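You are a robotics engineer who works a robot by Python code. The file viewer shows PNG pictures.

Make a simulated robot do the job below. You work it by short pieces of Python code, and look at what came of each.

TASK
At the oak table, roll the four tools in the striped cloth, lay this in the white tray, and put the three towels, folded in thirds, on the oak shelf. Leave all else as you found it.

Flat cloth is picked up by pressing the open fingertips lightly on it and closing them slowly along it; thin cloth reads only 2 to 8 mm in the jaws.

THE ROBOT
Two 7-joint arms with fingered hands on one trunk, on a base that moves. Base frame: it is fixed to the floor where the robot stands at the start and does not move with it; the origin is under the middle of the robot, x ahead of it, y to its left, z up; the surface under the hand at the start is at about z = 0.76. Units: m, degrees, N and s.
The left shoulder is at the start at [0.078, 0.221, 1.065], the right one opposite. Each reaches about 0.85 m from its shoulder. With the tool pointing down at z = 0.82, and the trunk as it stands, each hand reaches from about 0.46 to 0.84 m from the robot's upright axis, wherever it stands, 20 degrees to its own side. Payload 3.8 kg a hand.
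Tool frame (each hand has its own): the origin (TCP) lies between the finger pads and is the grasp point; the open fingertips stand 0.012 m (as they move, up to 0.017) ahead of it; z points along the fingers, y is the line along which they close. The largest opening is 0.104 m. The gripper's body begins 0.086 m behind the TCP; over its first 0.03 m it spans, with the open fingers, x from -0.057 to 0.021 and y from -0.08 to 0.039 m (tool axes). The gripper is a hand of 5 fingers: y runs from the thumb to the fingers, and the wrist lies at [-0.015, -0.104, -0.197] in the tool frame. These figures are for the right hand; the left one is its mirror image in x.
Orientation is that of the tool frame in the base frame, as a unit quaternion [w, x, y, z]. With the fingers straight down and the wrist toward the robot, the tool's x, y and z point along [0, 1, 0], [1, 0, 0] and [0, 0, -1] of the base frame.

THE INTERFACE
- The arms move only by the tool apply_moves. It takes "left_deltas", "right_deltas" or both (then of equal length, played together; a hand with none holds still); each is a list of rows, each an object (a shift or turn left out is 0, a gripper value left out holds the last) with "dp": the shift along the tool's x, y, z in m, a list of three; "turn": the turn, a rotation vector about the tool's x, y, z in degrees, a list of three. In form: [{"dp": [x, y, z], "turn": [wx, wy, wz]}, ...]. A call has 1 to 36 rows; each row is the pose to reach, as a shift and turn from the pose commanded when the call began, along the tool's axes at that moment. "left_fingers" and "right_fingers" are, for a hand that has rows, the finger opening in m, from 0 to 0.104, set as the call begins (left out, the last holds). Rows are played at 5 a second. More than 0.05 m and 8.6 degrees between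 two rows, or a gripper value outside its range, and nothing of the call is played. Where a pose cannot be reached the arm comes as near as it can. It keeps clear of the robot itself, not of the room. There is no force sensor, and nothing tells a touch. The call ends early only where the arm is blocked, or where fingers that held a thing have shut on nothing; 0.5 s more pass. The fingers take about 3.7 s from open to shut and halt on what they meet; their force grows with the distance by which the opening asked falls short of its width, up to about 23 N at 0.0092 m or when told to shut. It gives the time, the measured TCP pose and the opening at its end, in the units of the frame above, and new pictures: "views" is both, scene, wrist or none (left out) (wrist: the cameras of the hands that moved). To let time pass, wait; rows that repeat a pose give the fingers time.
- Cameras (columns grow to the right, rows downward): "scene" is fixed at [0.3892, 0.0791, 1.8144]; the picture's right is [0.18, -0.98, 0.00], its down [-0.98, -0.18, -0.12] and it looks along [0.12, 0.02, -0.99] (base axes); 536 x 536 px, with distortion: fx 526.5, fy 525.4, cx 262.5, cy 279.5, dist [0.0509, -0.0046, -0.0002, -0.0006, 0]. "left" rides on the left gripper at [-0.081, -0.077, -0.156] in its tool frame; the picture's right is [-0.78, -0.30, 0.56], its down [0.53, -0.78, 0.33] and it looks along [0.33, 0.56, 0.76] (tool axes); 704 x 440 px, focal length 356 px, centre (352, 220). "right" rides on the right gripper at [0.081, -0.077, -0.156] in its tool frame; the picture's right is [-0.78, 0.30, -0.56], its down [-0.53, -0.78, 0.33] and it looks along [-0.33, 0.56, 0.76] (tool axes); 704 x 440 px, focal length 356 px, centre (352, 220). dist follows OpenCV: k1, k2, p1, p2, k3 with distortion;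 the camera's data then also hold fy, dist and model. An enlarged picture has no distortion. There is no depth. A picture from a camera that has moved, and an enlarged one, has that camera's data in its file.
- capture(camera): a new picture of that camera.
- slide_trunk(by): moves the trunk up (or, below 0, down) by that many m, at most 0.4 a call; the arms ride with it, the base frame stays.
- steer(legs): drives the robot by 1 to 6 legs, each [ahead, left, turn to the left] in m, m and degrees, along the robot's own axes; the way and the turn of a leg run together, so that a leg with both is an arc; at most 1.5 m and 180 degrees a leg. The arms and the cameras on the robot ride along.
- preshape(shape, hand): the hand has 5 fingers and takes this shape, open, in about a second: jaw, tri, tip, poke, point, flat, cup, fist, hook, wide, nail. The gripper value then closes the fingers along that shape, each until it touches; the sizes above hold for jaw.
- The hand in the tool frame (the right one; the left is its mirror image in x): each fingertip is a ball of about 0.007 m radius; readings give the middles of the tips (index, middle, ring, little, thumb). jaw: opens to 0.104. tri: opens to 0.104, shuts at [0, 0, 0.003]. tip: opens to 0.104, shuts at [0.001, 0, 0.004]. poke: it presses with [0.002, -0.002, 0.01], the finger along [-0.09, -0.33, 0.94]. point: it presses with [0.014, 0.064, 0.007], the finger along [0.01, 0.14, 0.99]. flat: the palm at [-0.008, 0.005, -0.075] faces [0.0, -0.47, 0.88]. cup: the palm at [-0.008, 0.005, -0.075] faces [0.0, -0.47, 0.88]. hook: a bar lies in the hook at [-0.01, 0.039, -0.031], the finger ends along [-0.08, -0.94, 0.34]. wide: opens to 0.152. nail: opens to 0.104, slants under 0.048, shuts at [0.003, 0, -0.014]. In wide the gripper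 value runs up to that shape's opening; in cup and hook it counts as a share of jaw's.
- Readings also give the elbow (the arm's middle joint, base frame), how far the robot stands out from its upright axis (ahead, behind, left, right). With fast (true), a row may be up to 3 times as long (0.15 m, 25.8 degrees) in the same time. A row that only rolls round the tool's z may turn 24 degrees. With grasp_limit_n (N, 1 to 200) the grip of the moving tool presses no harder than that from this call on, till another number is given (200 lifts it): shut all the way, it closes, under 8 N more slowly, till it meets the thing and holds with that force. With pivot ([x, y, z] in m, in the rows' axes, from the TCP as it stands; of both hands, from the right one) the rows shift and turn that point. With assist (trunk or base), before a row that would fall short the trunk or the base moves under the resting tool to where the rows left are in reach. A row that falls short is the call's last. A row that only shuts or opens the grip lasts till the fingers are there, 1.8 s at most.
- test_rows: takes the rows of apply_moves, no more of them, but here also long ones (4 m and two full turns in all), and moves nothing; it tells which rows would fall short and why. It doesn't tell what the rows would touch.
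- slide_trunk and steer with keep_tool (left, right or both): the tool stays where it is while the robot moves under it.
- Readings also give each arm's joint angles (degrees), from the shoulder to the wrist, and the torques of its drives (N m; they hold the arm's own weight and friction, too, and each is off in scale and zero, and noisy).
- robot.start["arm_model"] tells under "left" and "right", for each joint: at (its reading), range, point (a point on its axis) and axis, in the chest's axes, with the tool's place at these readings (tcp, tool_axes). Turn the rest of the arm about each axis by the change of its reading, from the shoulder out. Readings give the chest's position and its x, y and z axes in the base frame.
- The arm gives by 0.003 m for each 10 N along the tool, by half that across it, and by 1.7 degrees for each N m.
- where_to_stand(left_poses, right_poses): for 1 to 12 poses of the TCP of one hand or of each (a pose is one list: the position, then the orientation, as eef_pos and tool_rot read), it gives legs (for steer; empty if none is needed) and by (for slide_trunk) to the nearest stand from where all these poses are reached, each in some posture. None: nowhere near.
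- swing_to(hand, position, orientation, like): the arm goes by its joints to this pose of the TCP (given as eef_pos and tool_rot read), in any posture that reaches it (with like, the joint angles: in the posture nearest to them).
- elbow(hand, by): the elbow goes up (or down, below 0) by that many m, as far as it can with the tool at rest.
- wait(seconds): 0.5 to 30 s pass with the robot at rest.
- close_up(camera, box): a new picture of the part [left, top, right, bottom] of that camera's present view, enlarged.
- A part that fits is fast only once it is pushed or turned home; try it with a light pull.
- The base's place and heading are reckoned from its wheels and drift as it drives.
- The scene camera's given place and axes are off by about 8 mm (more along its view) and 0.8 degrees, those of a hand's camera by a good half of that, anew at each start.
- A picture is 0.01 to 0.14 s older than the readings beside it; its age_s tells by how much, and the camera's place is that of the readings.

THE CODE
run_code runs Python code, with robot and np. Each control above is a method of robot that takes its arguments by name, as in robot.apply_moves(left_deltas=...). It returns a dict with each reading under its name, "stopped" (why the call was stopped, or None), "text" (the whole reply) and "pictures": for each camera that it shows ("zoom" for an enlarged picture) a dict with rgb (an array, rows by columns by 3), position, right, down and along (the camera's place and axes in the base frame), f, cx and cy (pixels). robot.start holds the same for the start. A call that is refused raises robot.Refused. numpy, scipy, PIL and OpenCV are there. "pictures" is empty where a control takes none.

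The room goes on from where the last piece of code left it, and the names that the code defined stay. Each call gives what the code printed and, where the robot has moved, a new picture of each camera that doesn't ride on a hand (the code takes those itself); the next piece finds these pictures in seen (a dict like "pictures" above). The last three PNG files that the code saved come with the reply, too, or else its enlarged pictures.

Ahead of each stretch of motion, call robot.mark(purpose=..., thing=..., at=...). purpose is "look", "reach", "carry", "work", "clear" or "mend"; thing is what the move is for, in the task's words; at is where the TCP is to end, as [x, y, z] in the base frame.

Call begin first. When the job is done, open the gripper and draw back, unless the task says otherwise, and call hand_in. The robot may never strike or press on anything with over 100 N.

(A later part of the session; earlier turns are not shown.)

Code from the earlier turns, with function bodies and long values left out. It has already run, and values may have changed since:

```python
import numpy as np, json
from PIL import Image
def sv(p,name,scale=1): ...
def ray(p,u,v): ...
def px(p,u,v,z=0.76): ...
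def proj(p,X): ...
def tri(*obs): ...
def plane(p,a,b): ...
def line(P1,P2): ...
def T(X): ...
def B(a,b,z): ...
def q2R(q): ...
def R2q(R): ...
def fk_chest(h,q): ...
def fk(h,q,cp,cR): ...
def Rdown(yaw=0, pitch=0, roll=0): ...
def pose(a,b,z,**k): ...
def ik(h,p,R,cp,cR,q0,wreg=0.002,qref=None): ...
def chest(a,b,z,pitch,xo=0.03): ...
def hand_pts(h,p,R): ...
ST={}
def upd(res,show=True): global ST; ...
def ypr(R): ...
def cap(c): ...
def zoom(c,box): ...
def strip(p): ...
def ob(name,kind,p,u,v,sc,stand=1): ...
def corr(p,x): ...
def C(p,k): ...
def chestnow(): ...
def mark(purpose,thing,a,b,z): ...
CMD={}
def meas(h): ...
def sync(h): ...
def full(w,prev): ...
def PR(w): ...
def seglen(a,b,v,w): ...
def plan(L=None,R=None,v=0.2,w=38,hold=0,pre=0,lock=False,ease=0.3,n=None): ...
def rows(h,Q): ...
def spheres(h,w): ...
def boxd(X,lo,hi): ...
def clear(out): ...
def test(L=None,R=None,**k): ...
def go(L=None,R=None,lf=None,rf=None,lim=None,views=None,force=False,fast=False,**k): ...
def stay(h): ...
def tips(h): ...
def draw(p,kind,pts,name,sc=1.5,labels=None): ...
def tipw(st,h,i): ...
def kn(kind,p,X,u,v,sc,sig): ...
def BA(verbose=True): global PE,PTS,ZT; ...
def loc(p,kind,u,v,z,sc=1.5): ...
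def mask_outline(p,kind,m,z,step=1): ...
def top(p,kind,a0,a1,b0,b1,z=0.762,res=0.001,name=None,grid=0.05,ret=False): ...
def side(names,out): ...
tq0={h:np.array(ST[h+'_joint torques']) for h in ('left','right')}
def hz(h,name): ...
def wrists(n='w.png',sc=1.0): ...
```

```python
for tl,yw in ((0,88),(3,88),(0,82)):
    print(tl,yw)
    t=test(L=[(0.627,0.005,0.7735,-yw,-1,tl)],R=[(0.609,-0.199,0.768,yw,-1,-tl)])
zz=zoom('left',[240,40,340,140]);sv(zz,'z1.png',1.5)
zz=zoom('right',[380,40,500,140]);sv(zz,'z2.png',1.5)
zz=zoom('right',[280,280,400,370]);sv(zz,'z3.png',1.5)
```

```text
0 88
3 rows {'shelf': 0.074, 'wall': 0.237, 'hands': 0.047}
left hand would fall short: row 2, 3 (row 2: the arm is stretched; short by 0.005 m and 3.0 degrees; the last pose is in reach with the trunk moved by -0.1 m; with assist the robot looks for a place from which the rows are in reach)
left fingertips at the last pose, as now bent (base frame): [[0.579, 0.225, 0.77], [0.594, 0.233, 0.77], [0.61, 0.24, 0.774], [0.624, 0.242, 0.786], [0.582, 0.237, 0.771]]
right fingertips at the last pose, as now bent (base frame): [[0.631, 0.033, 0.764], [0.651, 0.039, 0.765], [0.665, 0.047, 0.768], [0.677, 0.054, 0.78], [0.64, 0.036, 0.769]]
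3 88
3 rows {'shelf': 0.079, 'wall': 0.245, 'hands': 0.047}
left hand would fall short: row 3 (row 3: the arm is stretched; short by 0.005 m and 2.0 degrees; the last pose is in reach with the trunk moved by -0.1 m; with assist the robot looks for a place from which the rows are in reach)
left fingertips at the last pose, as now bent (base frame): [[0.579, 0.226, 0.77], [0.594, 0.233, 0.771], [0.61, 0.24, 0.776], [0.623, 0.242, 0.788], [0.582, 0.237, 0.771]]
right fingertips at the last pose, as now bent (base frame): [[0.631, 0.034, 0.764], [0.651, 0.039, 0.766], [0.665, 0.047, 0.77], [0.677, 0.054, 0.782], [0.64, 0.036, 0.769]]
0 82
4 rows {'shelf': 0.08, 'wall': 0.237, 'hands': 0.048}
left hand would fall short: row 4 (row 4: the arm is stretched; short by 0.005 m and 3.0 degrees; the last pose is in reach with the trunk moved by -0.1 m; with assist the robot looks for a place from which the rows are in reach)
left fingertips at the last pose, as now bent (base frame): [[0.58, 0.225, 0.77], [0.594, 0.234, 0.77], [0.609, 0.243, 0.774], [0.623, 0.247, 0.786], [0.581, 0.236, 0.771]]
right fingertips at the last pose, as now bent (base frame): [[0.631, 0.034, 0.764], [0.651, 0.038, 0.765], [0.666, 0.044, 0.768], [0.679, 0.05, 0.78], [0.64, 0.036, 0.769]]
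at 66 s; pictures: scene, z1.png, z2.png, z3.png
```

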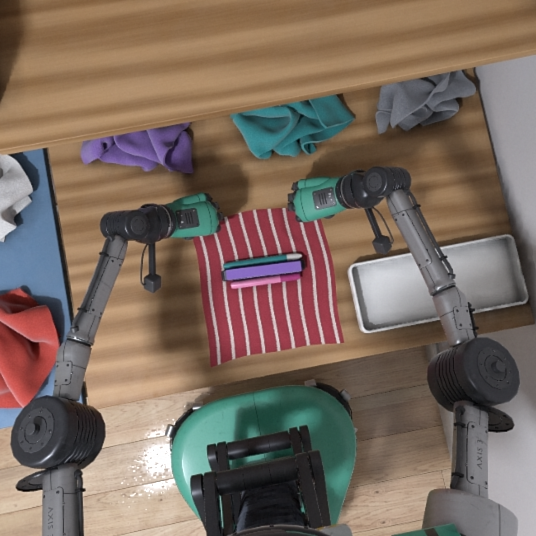

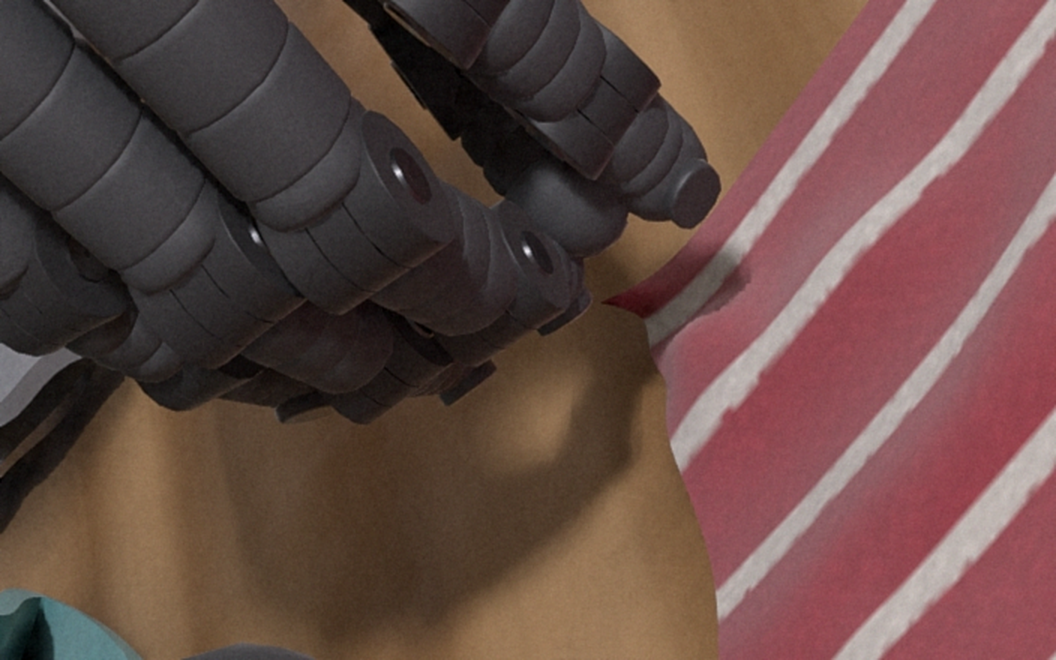

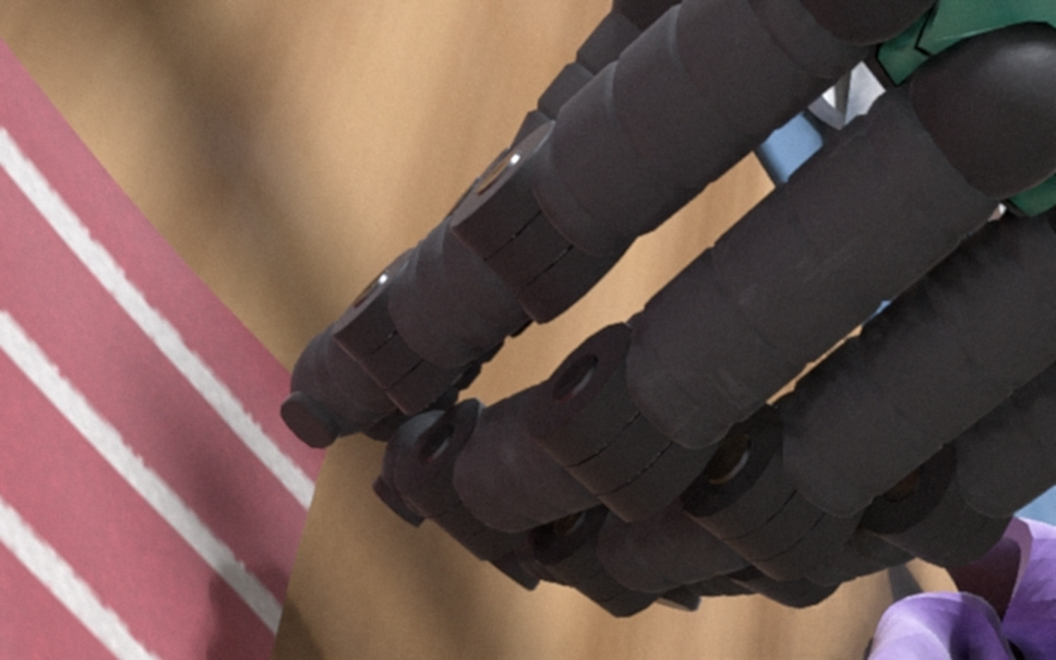

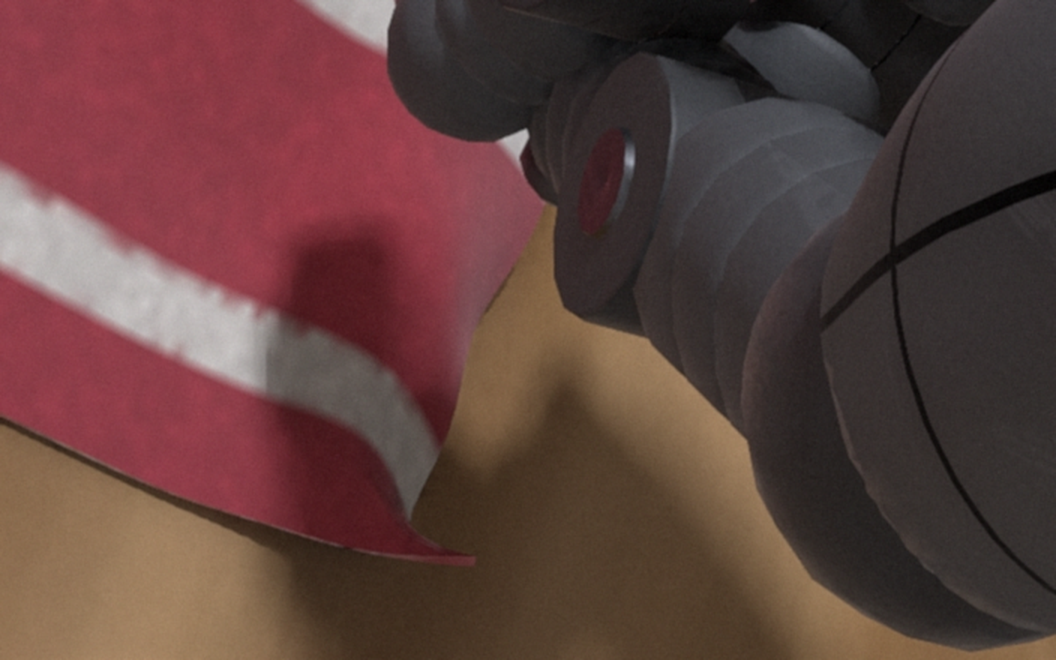

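```python
mark('mend','striped cloth (far corners, second pinch)',0.627,0.002,0.7735)
res=upd(robot.slide_trunk(by=-0.06,keep_tool='both'));print(res['chest position'],res['chest axes'])
sync('left');sync('right')
t=test(L=[(0.627,0.002,0.7735,-89,-1,0)],R=[(0.609,-0.196,0.768,89,-1,0)])
```

```text
t 67.4 stopped None
  left T [0.6293 0.0074 0.7963] ypr [-90.    3.   10.3] gap 0.0 q [80.7, 20.8, -76.5, 59.0, 102.1, -56.6, -67.3] elb [0.33 0.3  1.02]
  right T [ 0.6105 -0.2018  0.7896] ypr [90.2  3.1 -9.8] gap 0.0 q [71.3, 41.0, -62.1, 64.6, 104.9, -68.9, -83.4] elb [ 0.27 -0.39  1.01]
[0.0213, 0.0082, 1.1181] [[0.9187, 0.3507, -0.1817], [-0.3566, 0.9343, 0.0], [0.1697, 0.0648, 0.9834]]
3 rows {'shelf': 0.073, 'wall': 0.235, 'hands': 0.041}
every row is in reach
left fingertips at the last pose, as now bent (base frame): [[0.58, 0.223, 0.769], [0.595, 0.23, 0.769], [0.611, 0.236, 0.773], [0.625, 0.239, 0.785], [0.583, 0.234, 0.771]]
right fingertips at the last pose, as now bent (base frame): [[0.631, 0.036, 0.763], [0.65, 0.045, 0.762], [0.664, 0.05, 0.768], [0.676, 0.057, 0.78], [0.643, 0.038, 0.769]]
at 67 s; pictures: scene
```

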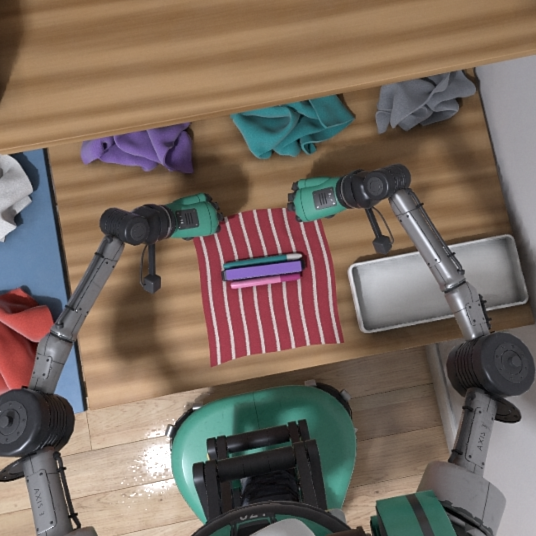

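```python
go(L=[(0.627,0.001,0.785,-89,-1,0)],R=[(0.609,-0.195,0.779,89,-1,0)],lf=0.056,rf=0.056,n=8,ease=0.3)
tq0={h:np.array(ST[h+'_joint torques']) for h in ('left','right')}
go(L=[(0.627,0.001,0.773)],R=[(0.609,-0.195,0.7672)],v=0.05)
for h in tq0:print(h,np.array(ST[h+'_joint torques'])-tq0[h],tips(h)[[0,1,2,4]])
wrists()
```

```text
l t=69.4 rows 8 [0.6268 0.0006 0.7846] [-88.9  -0.9  -0.3] err [-0.2 -0.4 -0.4] gap 0.0564 elb [0.34 0.24 1.03]
  r t=69.4 rows 8 [ 0.6094 -0.1958  0.7782] [88.8 -1.1  0.1] err [ 0.4 -0.8 -0.8] gap 0.056 elb [ 0.3  -0.36  1.01]
  l t=70.5 rows 3 [0.6268 0.0002 0.7756] [-88.9  -0.5  -0.1] err [-0.2 -0.8  2.6] gap 0.0564 elb [0.34 0.23 1.03]
  r t=70.5 rows 3 [ 0.6093 -0.1943  0.7695] [89.  -0.8 -0.2] err [0.3 0.7 2.3] gap 0.0552 elb [ 0.3  -0.36  1.01]
left [-3.26 -0.39 -1.72 -1.13 -0.43 -0.3  -0.1 ] [[ 0.6213 -0.0349  0.7709]
 [ 0.6387 -0.0341  0.7711]
 [ 0.6545 -0.0345  0.775 ]
 [ 0.6264  0.0367  0.7722]]
right [-3.25  1.05 -1.34 -0.19 -0.58 -0.04  0.05] [[ 0.6032 -0.1597  0.7639]
 [ 0.6214 -0.1611  0.7652]
 [ 0.6382 -0.1598  0.7693]
 [ 0.6094 -0.2306  0.767 ]]
at 70 s; pictures: scene, w.png
```

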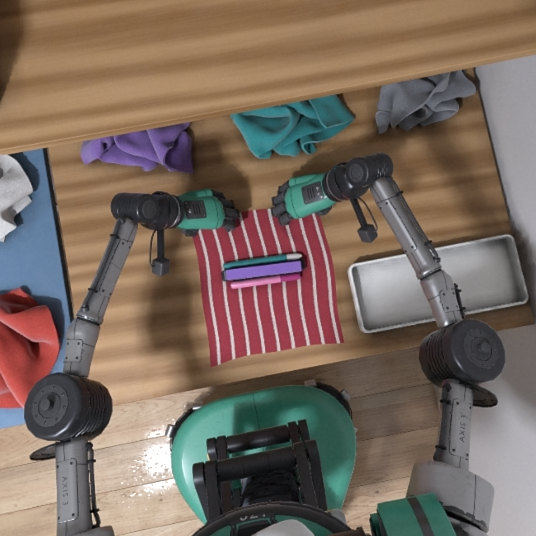

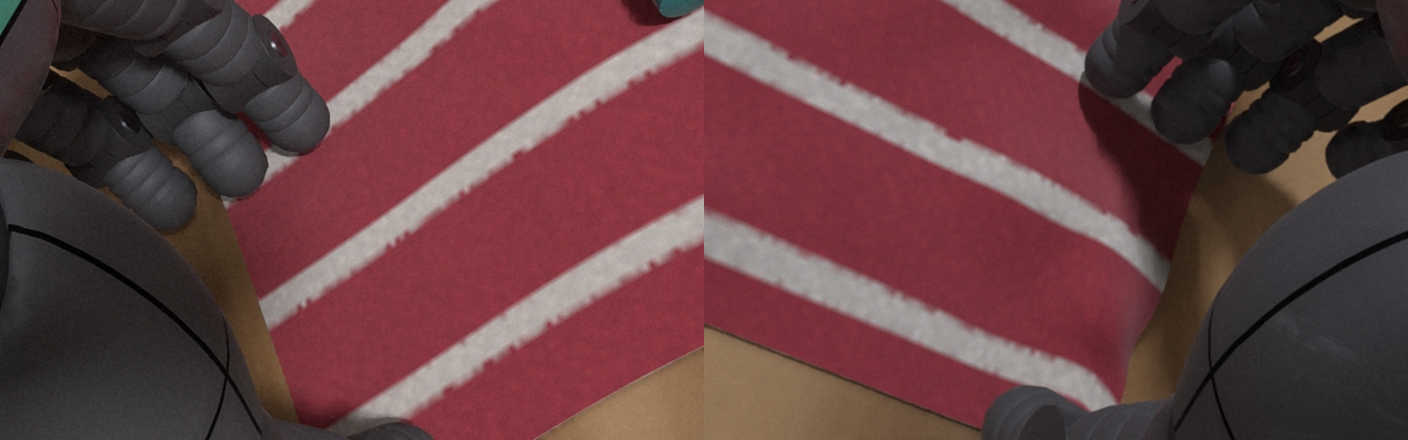

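```python
go(L=[(0.627,0.001,0.773,-89,-0.3,0)],R=[(0.609,-0.195,0.7672,89,0.3,0)],lf=0.028,rf=0.028,n=1,hold=4)
for h in tq0:print(h,np.array(ST[h+'_joint torques'])-tq0[h],tips(h)[[0,1,2,4]])
wrists()
```

```text
STOPPED stopped in row 5 (right hand): the held thing left the tool; the commanded pose is now the measured one
  l t=72.3 rows 5 [ 0.6272 -0.0013  0.7754] [-88.9  -0.1   0.2] err [0. 0. 0.] gap 0.02 elb [0.34 0.24 1.02]
  r t=72.3 rows 5 [ 0.6088 -0.1952  0.7694] [88.9  0.2 -0.4] err [0. 0. 0.] gap 0.0264 elb [ 0.3  -0.36  1.01]
Traceback (most recent call last):
  File "code40", line 2, in <module>
    go(L=[(0.627,0.001,0.773,-89,-0.3,0)],R=[(0.609,-0.195,0.7672,89,0.3,0)],lf=0.028,rf=0.028,n=1,hold=4)
    ~~^^^^^^^^^^^^^^^^^^^^^^^^^^^^^^^^^^^^^^^^^^^^^^^^^^^^^^^^^^^^^^^^^^^^^^^^^^^^^^^^^^^^^^^^^^^^^^^^^^^^
  File "code14", line 85, in go
    if res['stopped']: raise RuntimeError(res['text'])
                       ^^^^^^^^^^^^^^^^^^^^^^^^^^^^^^^
RuntimeError: time_s: 72.3
left_eef_pos: [0.5852, 0.2256, 0.7754]
left_tool_rot: [-0.001, 0.981, 0.193, 0.002]
left_finger_gap: 0.02
left_shape: jaw
left_fingertips: [[-0.0064, 0.0153, 0.0029], [0.0113, 0.019, 0.0035], [0.0262, 0.0117, -0.0002], [0.0431, 0.0144, -0.0117], [0.0006, -0.0146, 0.0023]]
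left_joint angles: [82.0, 9.1, -76.0, 39.0, 104.6, -66.1, -69.5]
left_joint torques: [19.82, 0.17, 5.31, 0.95, 0.23, 0.11, -0.06]
left_elbow: [0.235, 0.3449, 1.025]
right_eef_pos: [0.6382, 0.0382, 0.7694]
right_tool_rot: [0.003, -0.175, 0.985, 0.002]
right_finger_gap: 0.0264
right_shape: jaw
right_fingertips: [[0.0062, 0.0217, 0.0039], [-0.0108, 0.0226, 0.0041], [-0.0286, 0.0211, 0.0], [-0.0418, 0.0231, -0.0121], [0.0001, -0.0233, 0.0022]]
right_joint angles: [74.4, 32.8, -64.4, 52.0, 103.2, -75.9, -80.4]
right_joint torques: [15.93, 1.34, 5.03, 2.4, 0.46, 0.01, -0.03]
right_elbow: [0.409, -0.2261, 1.0081]
left joints allow a turn about the tool's z of: [0.0, -160.0]
right joints allow a turn about the tool's z of: [210.0, -20.0]
trunk travel left (down, up): [-0.193, 0.264]
robot x, y, heading: [-0.0022, 0.0019, 21.0]
stands out: [0.68, 0.36, 0.34, 0.43]
chest position: [0.0212, 0.008, 1.1181]
chest axes: [[0.9187, 0.3507, -0.1817], [-0.3566, 0.9343, 0.0001], [0.1698, 0.0647, 0.9833]]
stopped in row 5 (right hand): the held thing left the tool; the commanded pose is now the measured one
at 72 s; pictures: scene
```

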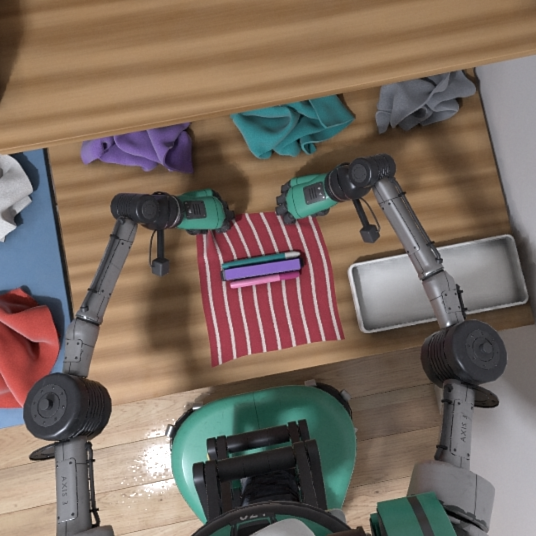

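```python
wrists()
sv(zoom('scene',[170,170,370,370]),'s.png',1.5)
print(CMD)
```

```text
{'left': array([  0.6272,  -0.0013,   0.7754, -88.9399,  -0.0682,   0.247 ]), 'right': array([ 0.6088, -0.1952,  0.7694, 88.9481,  0.1654, -0.3784])}
at 73 s; pictures: w.png, s.png
```

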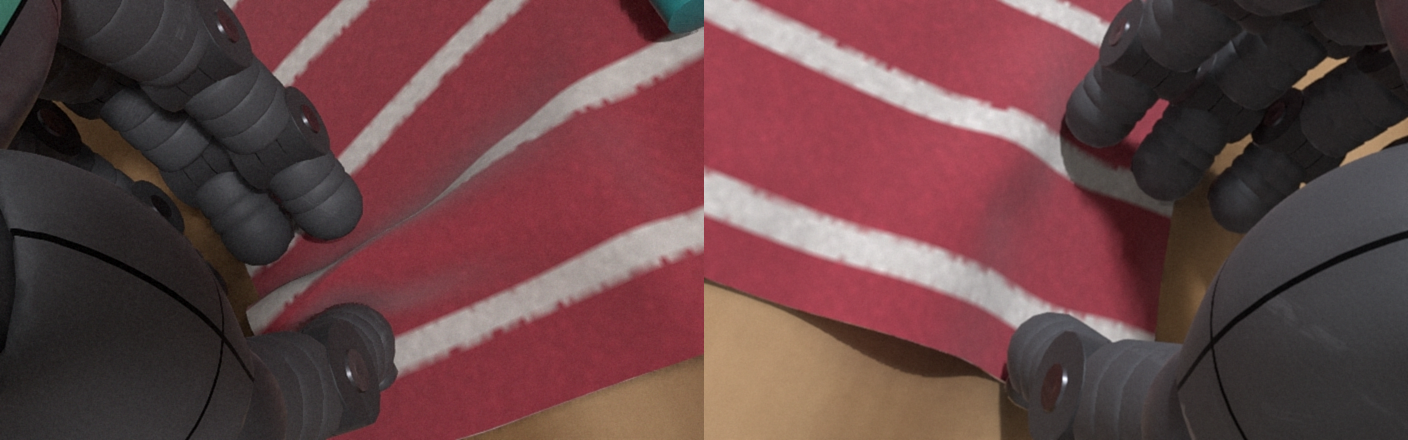

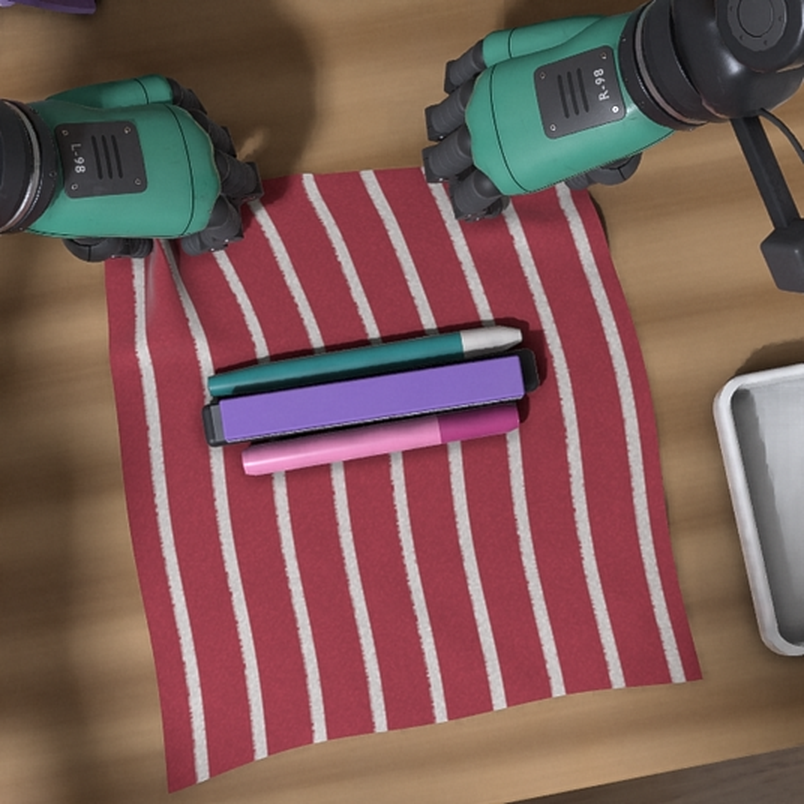

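```python
go(L=[(0.627,-0.010,0.7732,-89,-0.3,0)],lf=0.0,n=3,ease=0,hold=4)
print(ST['left_fingertips'])
wrists()
```

```text
l t=74.5 rows 7 [ 0.6282 -0.0089  0.7745] [-88.9  -0.1   0.1] err [1.2 1.1 1.3] gap 0.008 elb [0.34 0.23 1.03]
[[-0.0073, 0.0089, 0.0034], [0.011, 0.008, 0.0027], [0.0273, 0.0057, -0.0003], [0.0423, 0.0084, -0.0124], [-0.0015, -0.0042, 0.0001]]
at 75 s; pictures: scene, w.png
```

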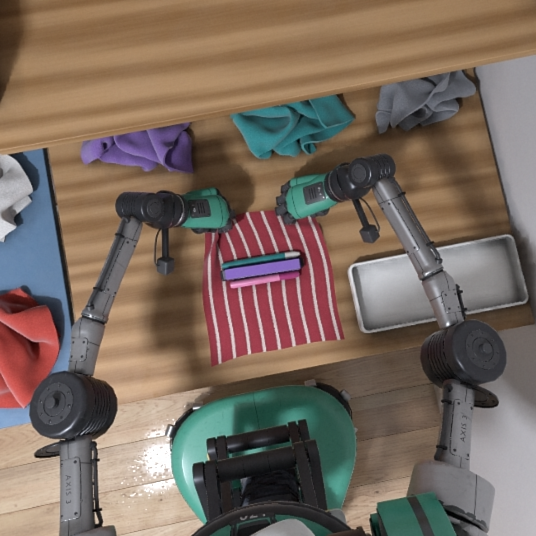

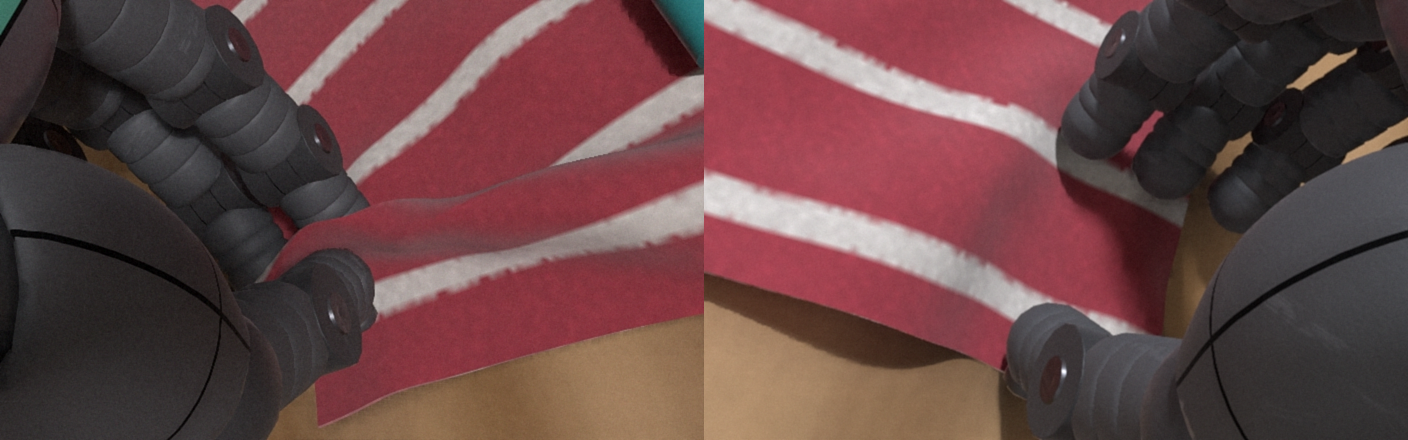

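```python
go(R=[(0.609,-0.195,0.7668,89,-0.5,0)],n=1)
go(R=[(0.609,-0.190,0.7668,89,-0.5,0)],rf=0.0,n=4,ease=0,hold=3)
print(ST['right_fingertips'])
wrists()
```

```text
r t=75.2 rows 1 [ 0.6092 -0.1938  0.7692] [89.  -0.2 -0.3] err [0.2 1.2 2.4] gap 0.028 elb [ 0.3  -0.36  1.01]
  r t=77.1 rows 7 [ 0.6095 -0.1881  0.7696] [89.1 -0.2 -0.4] err [0.5 1.9 2.8] gap 0.0 elb [ 0.3  -0.35  1.01]
[[0.0062, 0.0036, 0.0037], [-0.0107, 0.0032, 0.0035], [-0.0284, -0.0002, -0.0002], [-0.0415, 0.0018, -0.0126], [0.0001, -0.0071, 0.0036]]
at 77 s; pictures: scene, w.png
```

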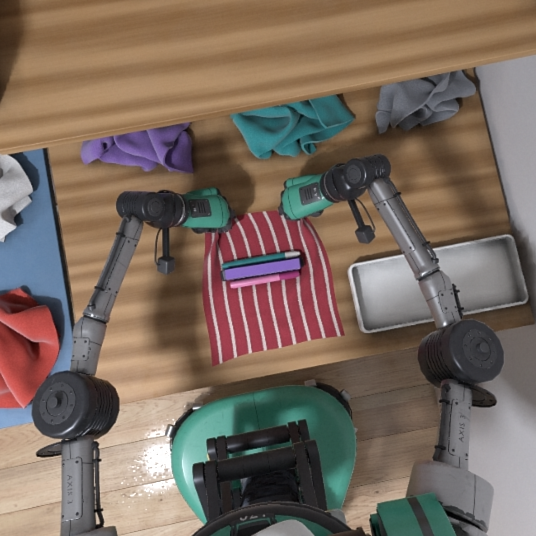

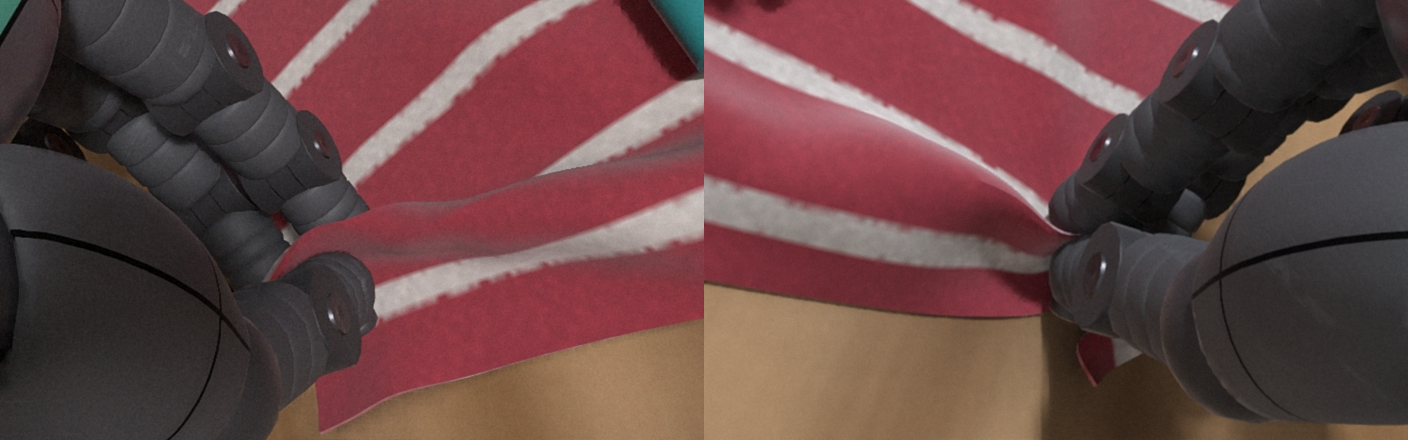

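```python
mark('work','striped cloth (far edge over the tools)',0.49,0.0,0.79)
go(L=[(0.624,-0.007,0.792,-89,0,5),(0.606,-0.004,0.817,-89,0,14)],R=[(0.606,-0.193,0.787,89,0,-5),(0.590,-0.198,0.811,89,0,-14)],v=0.07,lock=True)
sv(cap('left'),'l.png',1.5);sv(cap('right'),'r.png',1.5);sv(zoom('scene',[170,170,370,370]),'s.png',1.5)
```

```text
l t=79.4 rows 6 [ 0.6058 -0.0058  0.8162] [-89.1   0.   13.8] err [-0.2 -1.8 -0.8] gap 0.0048 elb [0.33 0.32 1.03]
  r t=79.4 rows 6 [ 0.59   -0.1954  0.8104] [ 89.2   0.4 -14.2] err [-0.   2.6 -0.6] gap 0.0 elb [ 0.25 -0.42  1.01]
at 79 s; pictures: scene, l.png, r.png, s.png
```

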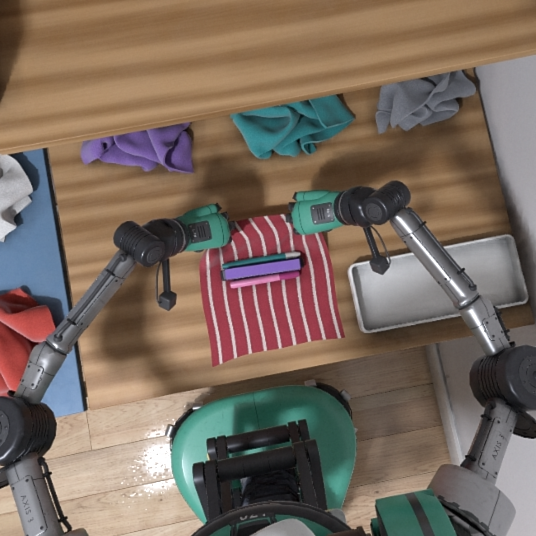

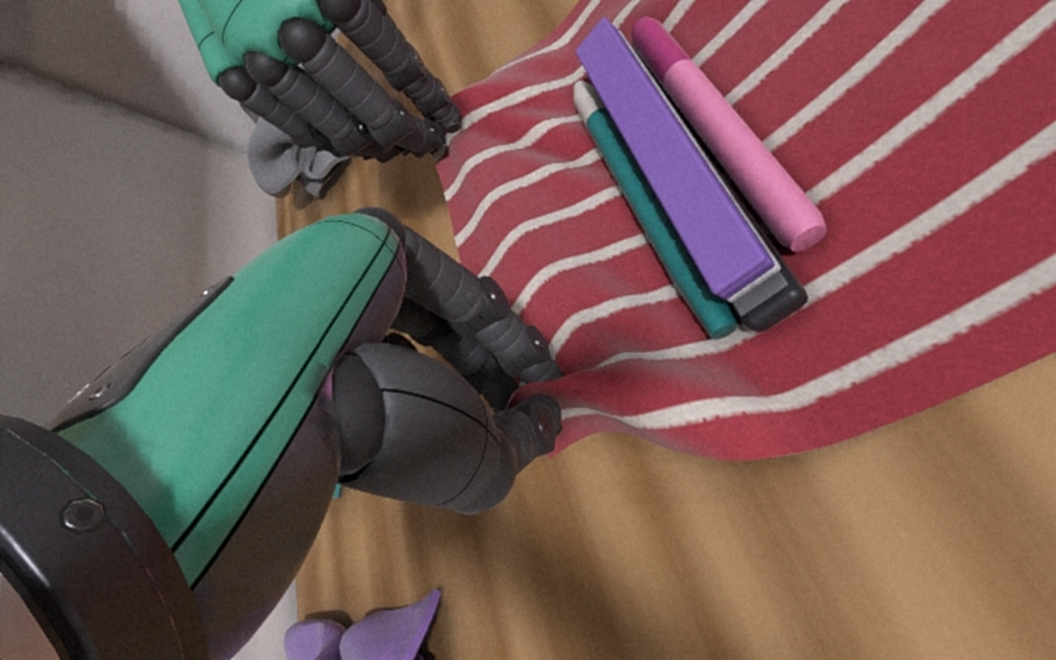

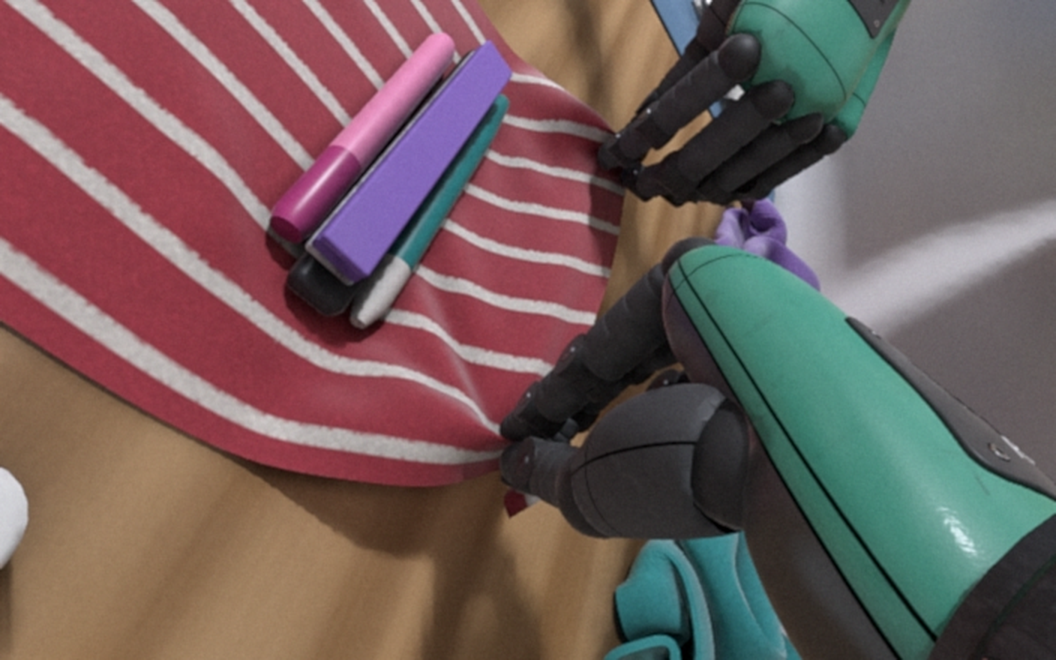

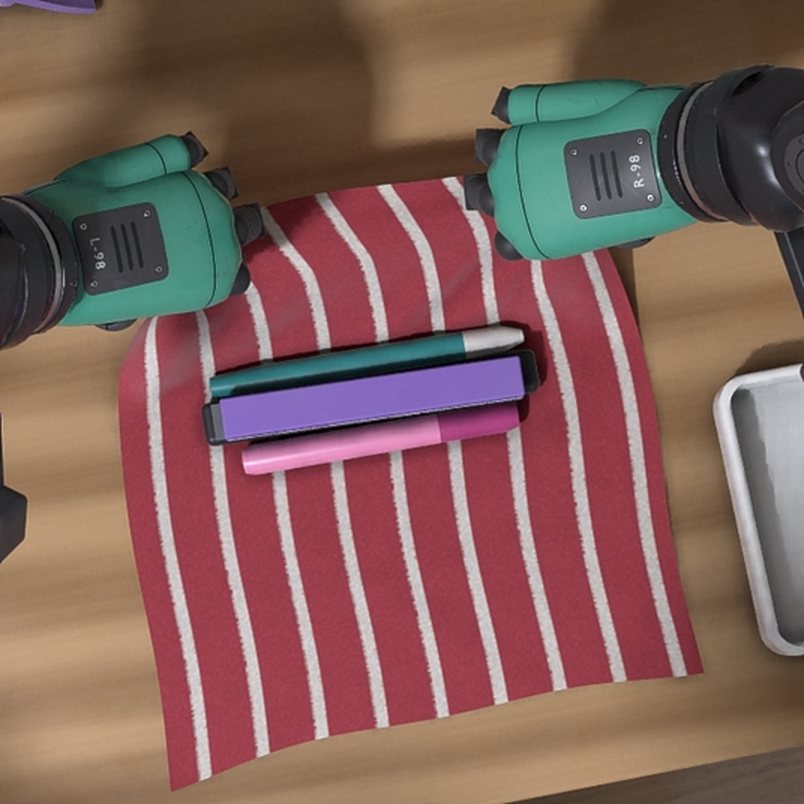

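```python
go(L=[(0.578,-0.007,0.836,-89,0,23),(0.543,-0.007,0.840,-89,0,31),(0.510,-0.007,0.824,-89,0,38),(0.494,-0.007,0.801,-89,0,42)],
   R=[(0.565,-0.192,0.830,89,0,-23),(0.532,-0.192,0.834,89,0,-31),(0.500,-0.192,0.818,89,0,-38),(0.485,-0.192,0.796,89,0,-42)],v=0.07,lock=True)
sv(cap('left'),'l.png',1.5);sv(cap('right'),'r.png',1.5);sv(zoom('scene',[170,170,370,370]),'s.png',1.5)
```

```text
l t=82.2 rows 12 [ 0.4947 -0.0064  0.8001] [-89.2  -0.3  41.7] err [ 0.7  0.6 -0.9] gap 0.0048 elb [0.26 0.4  1.  ]
  r t=82.2 rows 12 [ 0.4855 -0.1909  0.7946] [ 88.8   0.3 -42.2] err [ 0.5  1.1 -1.4] gap 0.0 elb [ 0.13 -0.5   1.05]
at 82 s; pictures: scene, l.png, r.png, s.png
```

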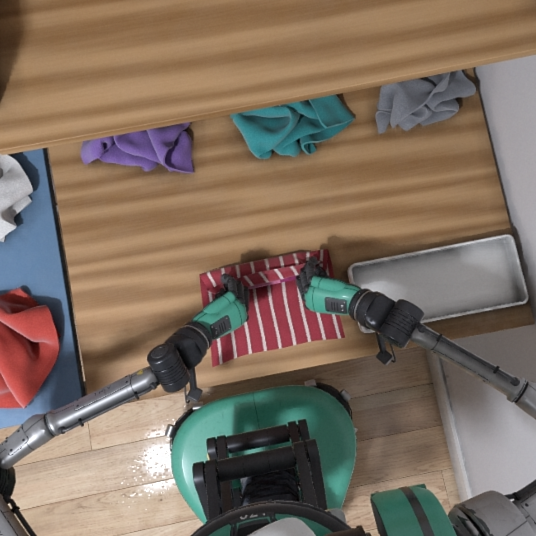

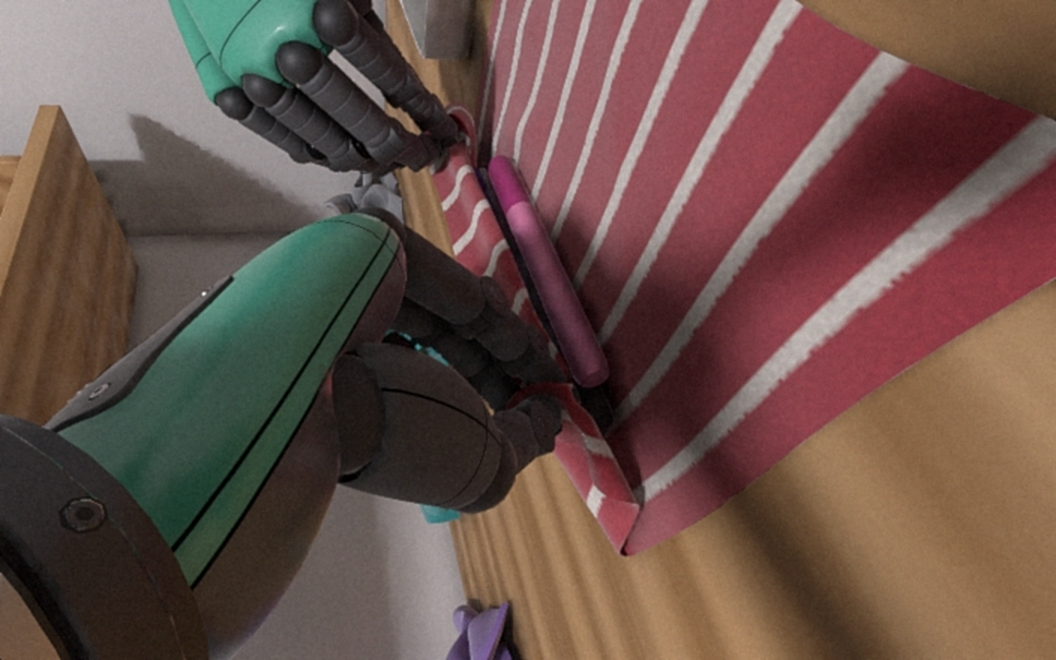

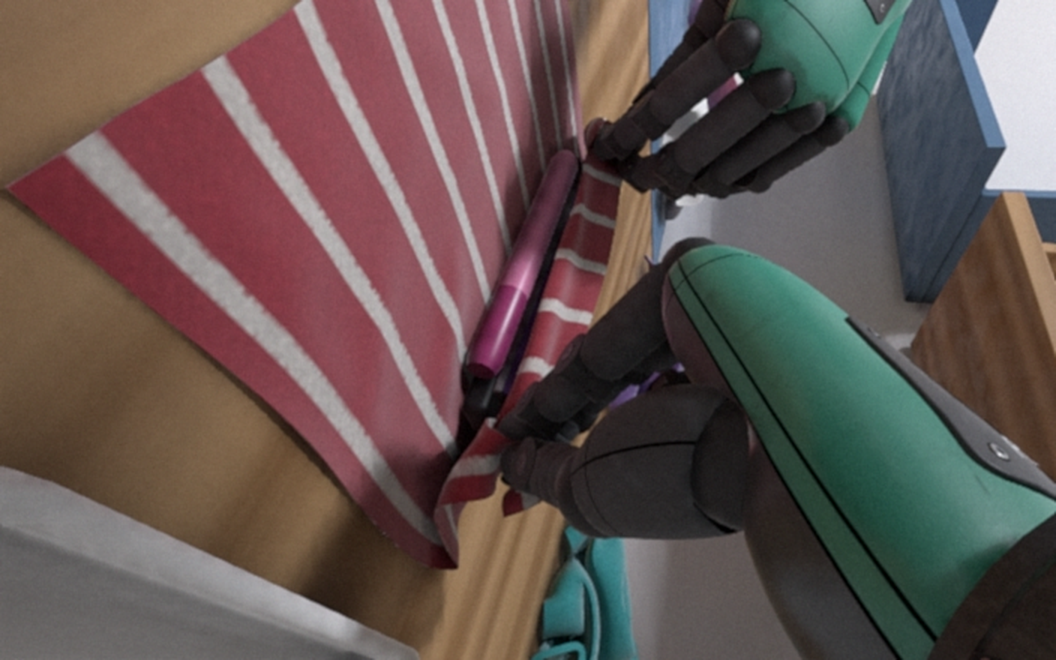

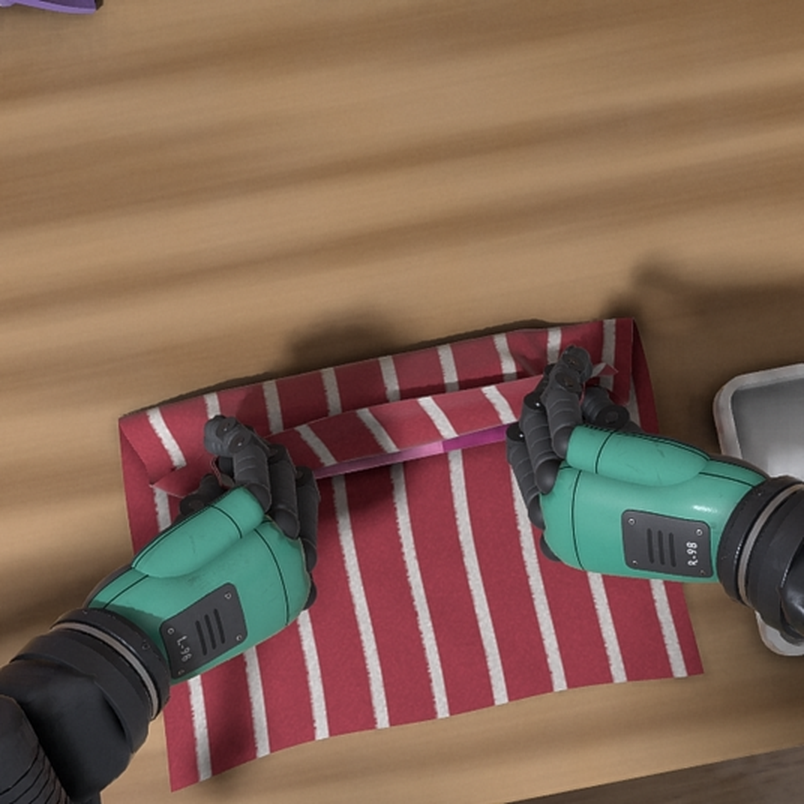

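```python
go(L=[(0.489,-0.008,0.786,-89,0,45)],R=[(0.481,-0.190,0.782,89,0,-45)],v=0.05)
mark('clear','striped cloth',0.45,0.02,0.81)
go(L=[(0.486,-0.002,0.787,-89,0,45)],R=[(0.478,-0.196,0.783,89,0,-45)],lf=0.03,rf=0.03,n=4,ease=0)
go(L=[(0.462,0.002,0.797,-89,0,38),(0.435,0.006,0.815,-89,0,25)],R=[(0.454,-0.198,0.793,89,0,-38),(0.430,-0.198,0.812,89,0,-25)],lf=0.04,rf=0.04,v=0.08,lock=True)
sv(cap('left'),'l.png',1.5);sv(cap('right'),'r.png',1.5);sv(zoom('scene',[170,190,370,390]),'s.png',1.5)
```

```text
l t=83.3 rows 4 [ 0.4881 -0.0082  0.787 ] [-89.2   0.1  44.8] err [-0.9 -0.2  1. ] gap 0.0048 elb [0.25 0.4  0.98]
  r t=83.3 rows 4 [ 0.4809 -0.1894  0.7813] [ 88.9   0.3 -44.8] err [-0.1  0.6 -0.7] gap 0.0 elb [ 0.12 -0.5   1.04]
  l t=84.6 rows 4 [ 0.4865 -0.0013  0.7858] [-89.3  -0.1  44.7] err [ 0.5  0.7 -1.2] gap 0.0308 elb [0.25 0.41 0.99]
  r t=84.6 rows 4 [ 0.478  -0.1953  0.782 ] [ 88.9   0.3 -44.8] err [ 0.   0.7 -1. ] gap 0.032 elb [ 0.12 -0.5   1.05]
  l t=86.2 rows 6 [0.436  0.007  0.8146] [-89.1  -0.   24.7] err [ 1.   1.  -0.4] gap 0.0388 elb [0.26 0.42 1.03]
  r t=86.2 rows 6 [ 0.4303 -0.1973  0.8111] [ 88.9   0.4 -25.2] err [ 0.3  0.7 -0.9] gap 0.0408 elb [ 0.11 -0.51  1.07]
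at 86 s; pictures: scene, l.png, r.png, s.png
```

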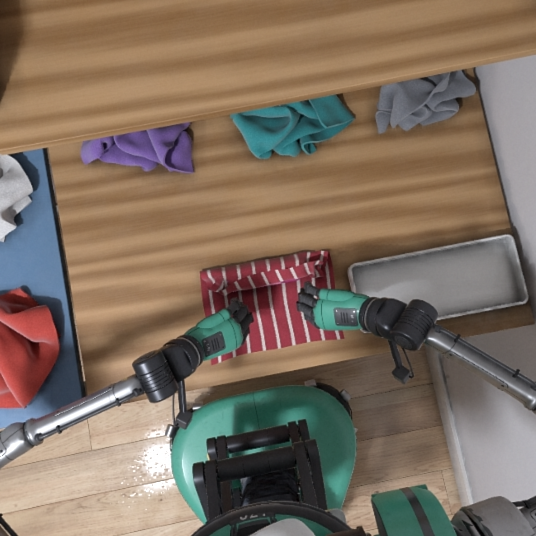

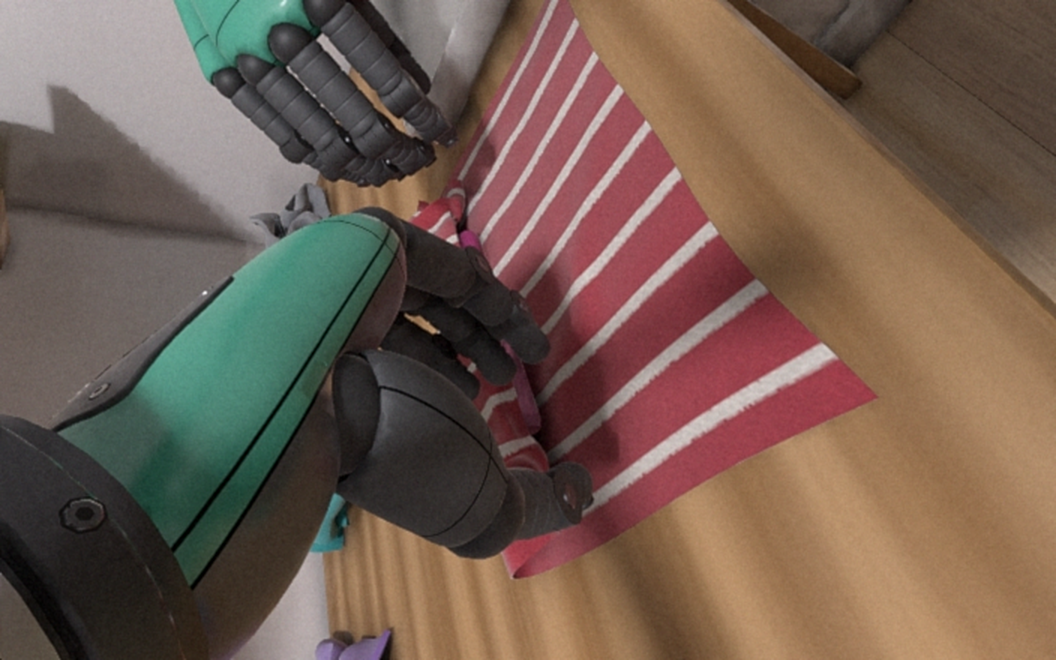

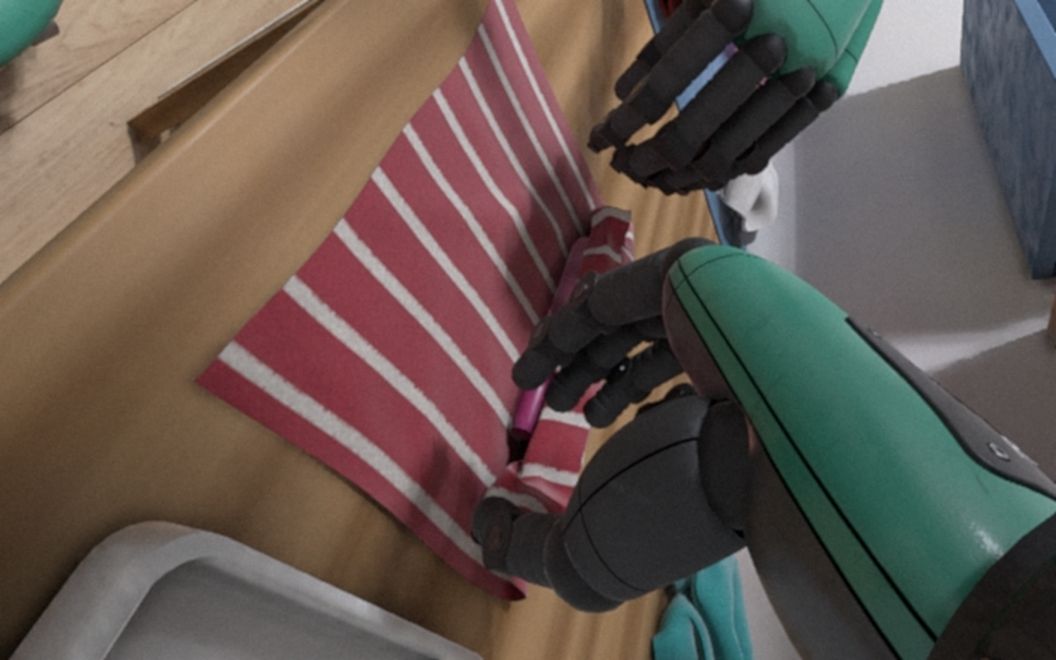

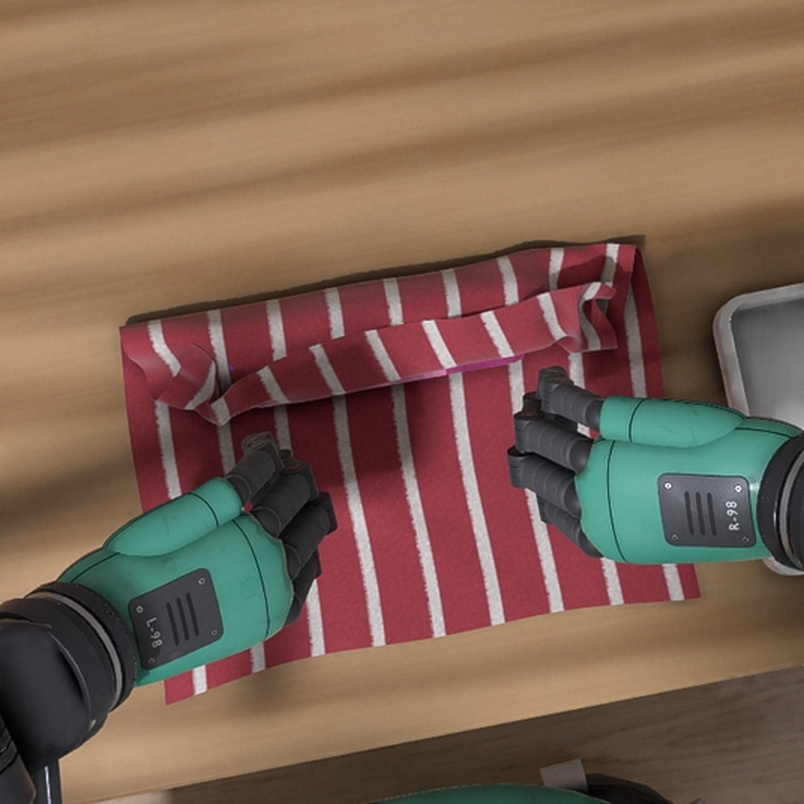

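```python
Zs=zoom('scene',[185,215,345,375]);top(Zs,'scene',0.33,0.6,-0.27,0.08,z=0.79,res=0.0003,name='t.png',grid=0.02)
zl=zoom('left',[230,90,390,190]);sv(zl,'z1.png',1.5)
zr=zoom('right',[270,110,470,410]);sv(zr,'z2.png',1.5)
```

```text
at 86 s; pictures: t.png, z1.png, z2.png
```

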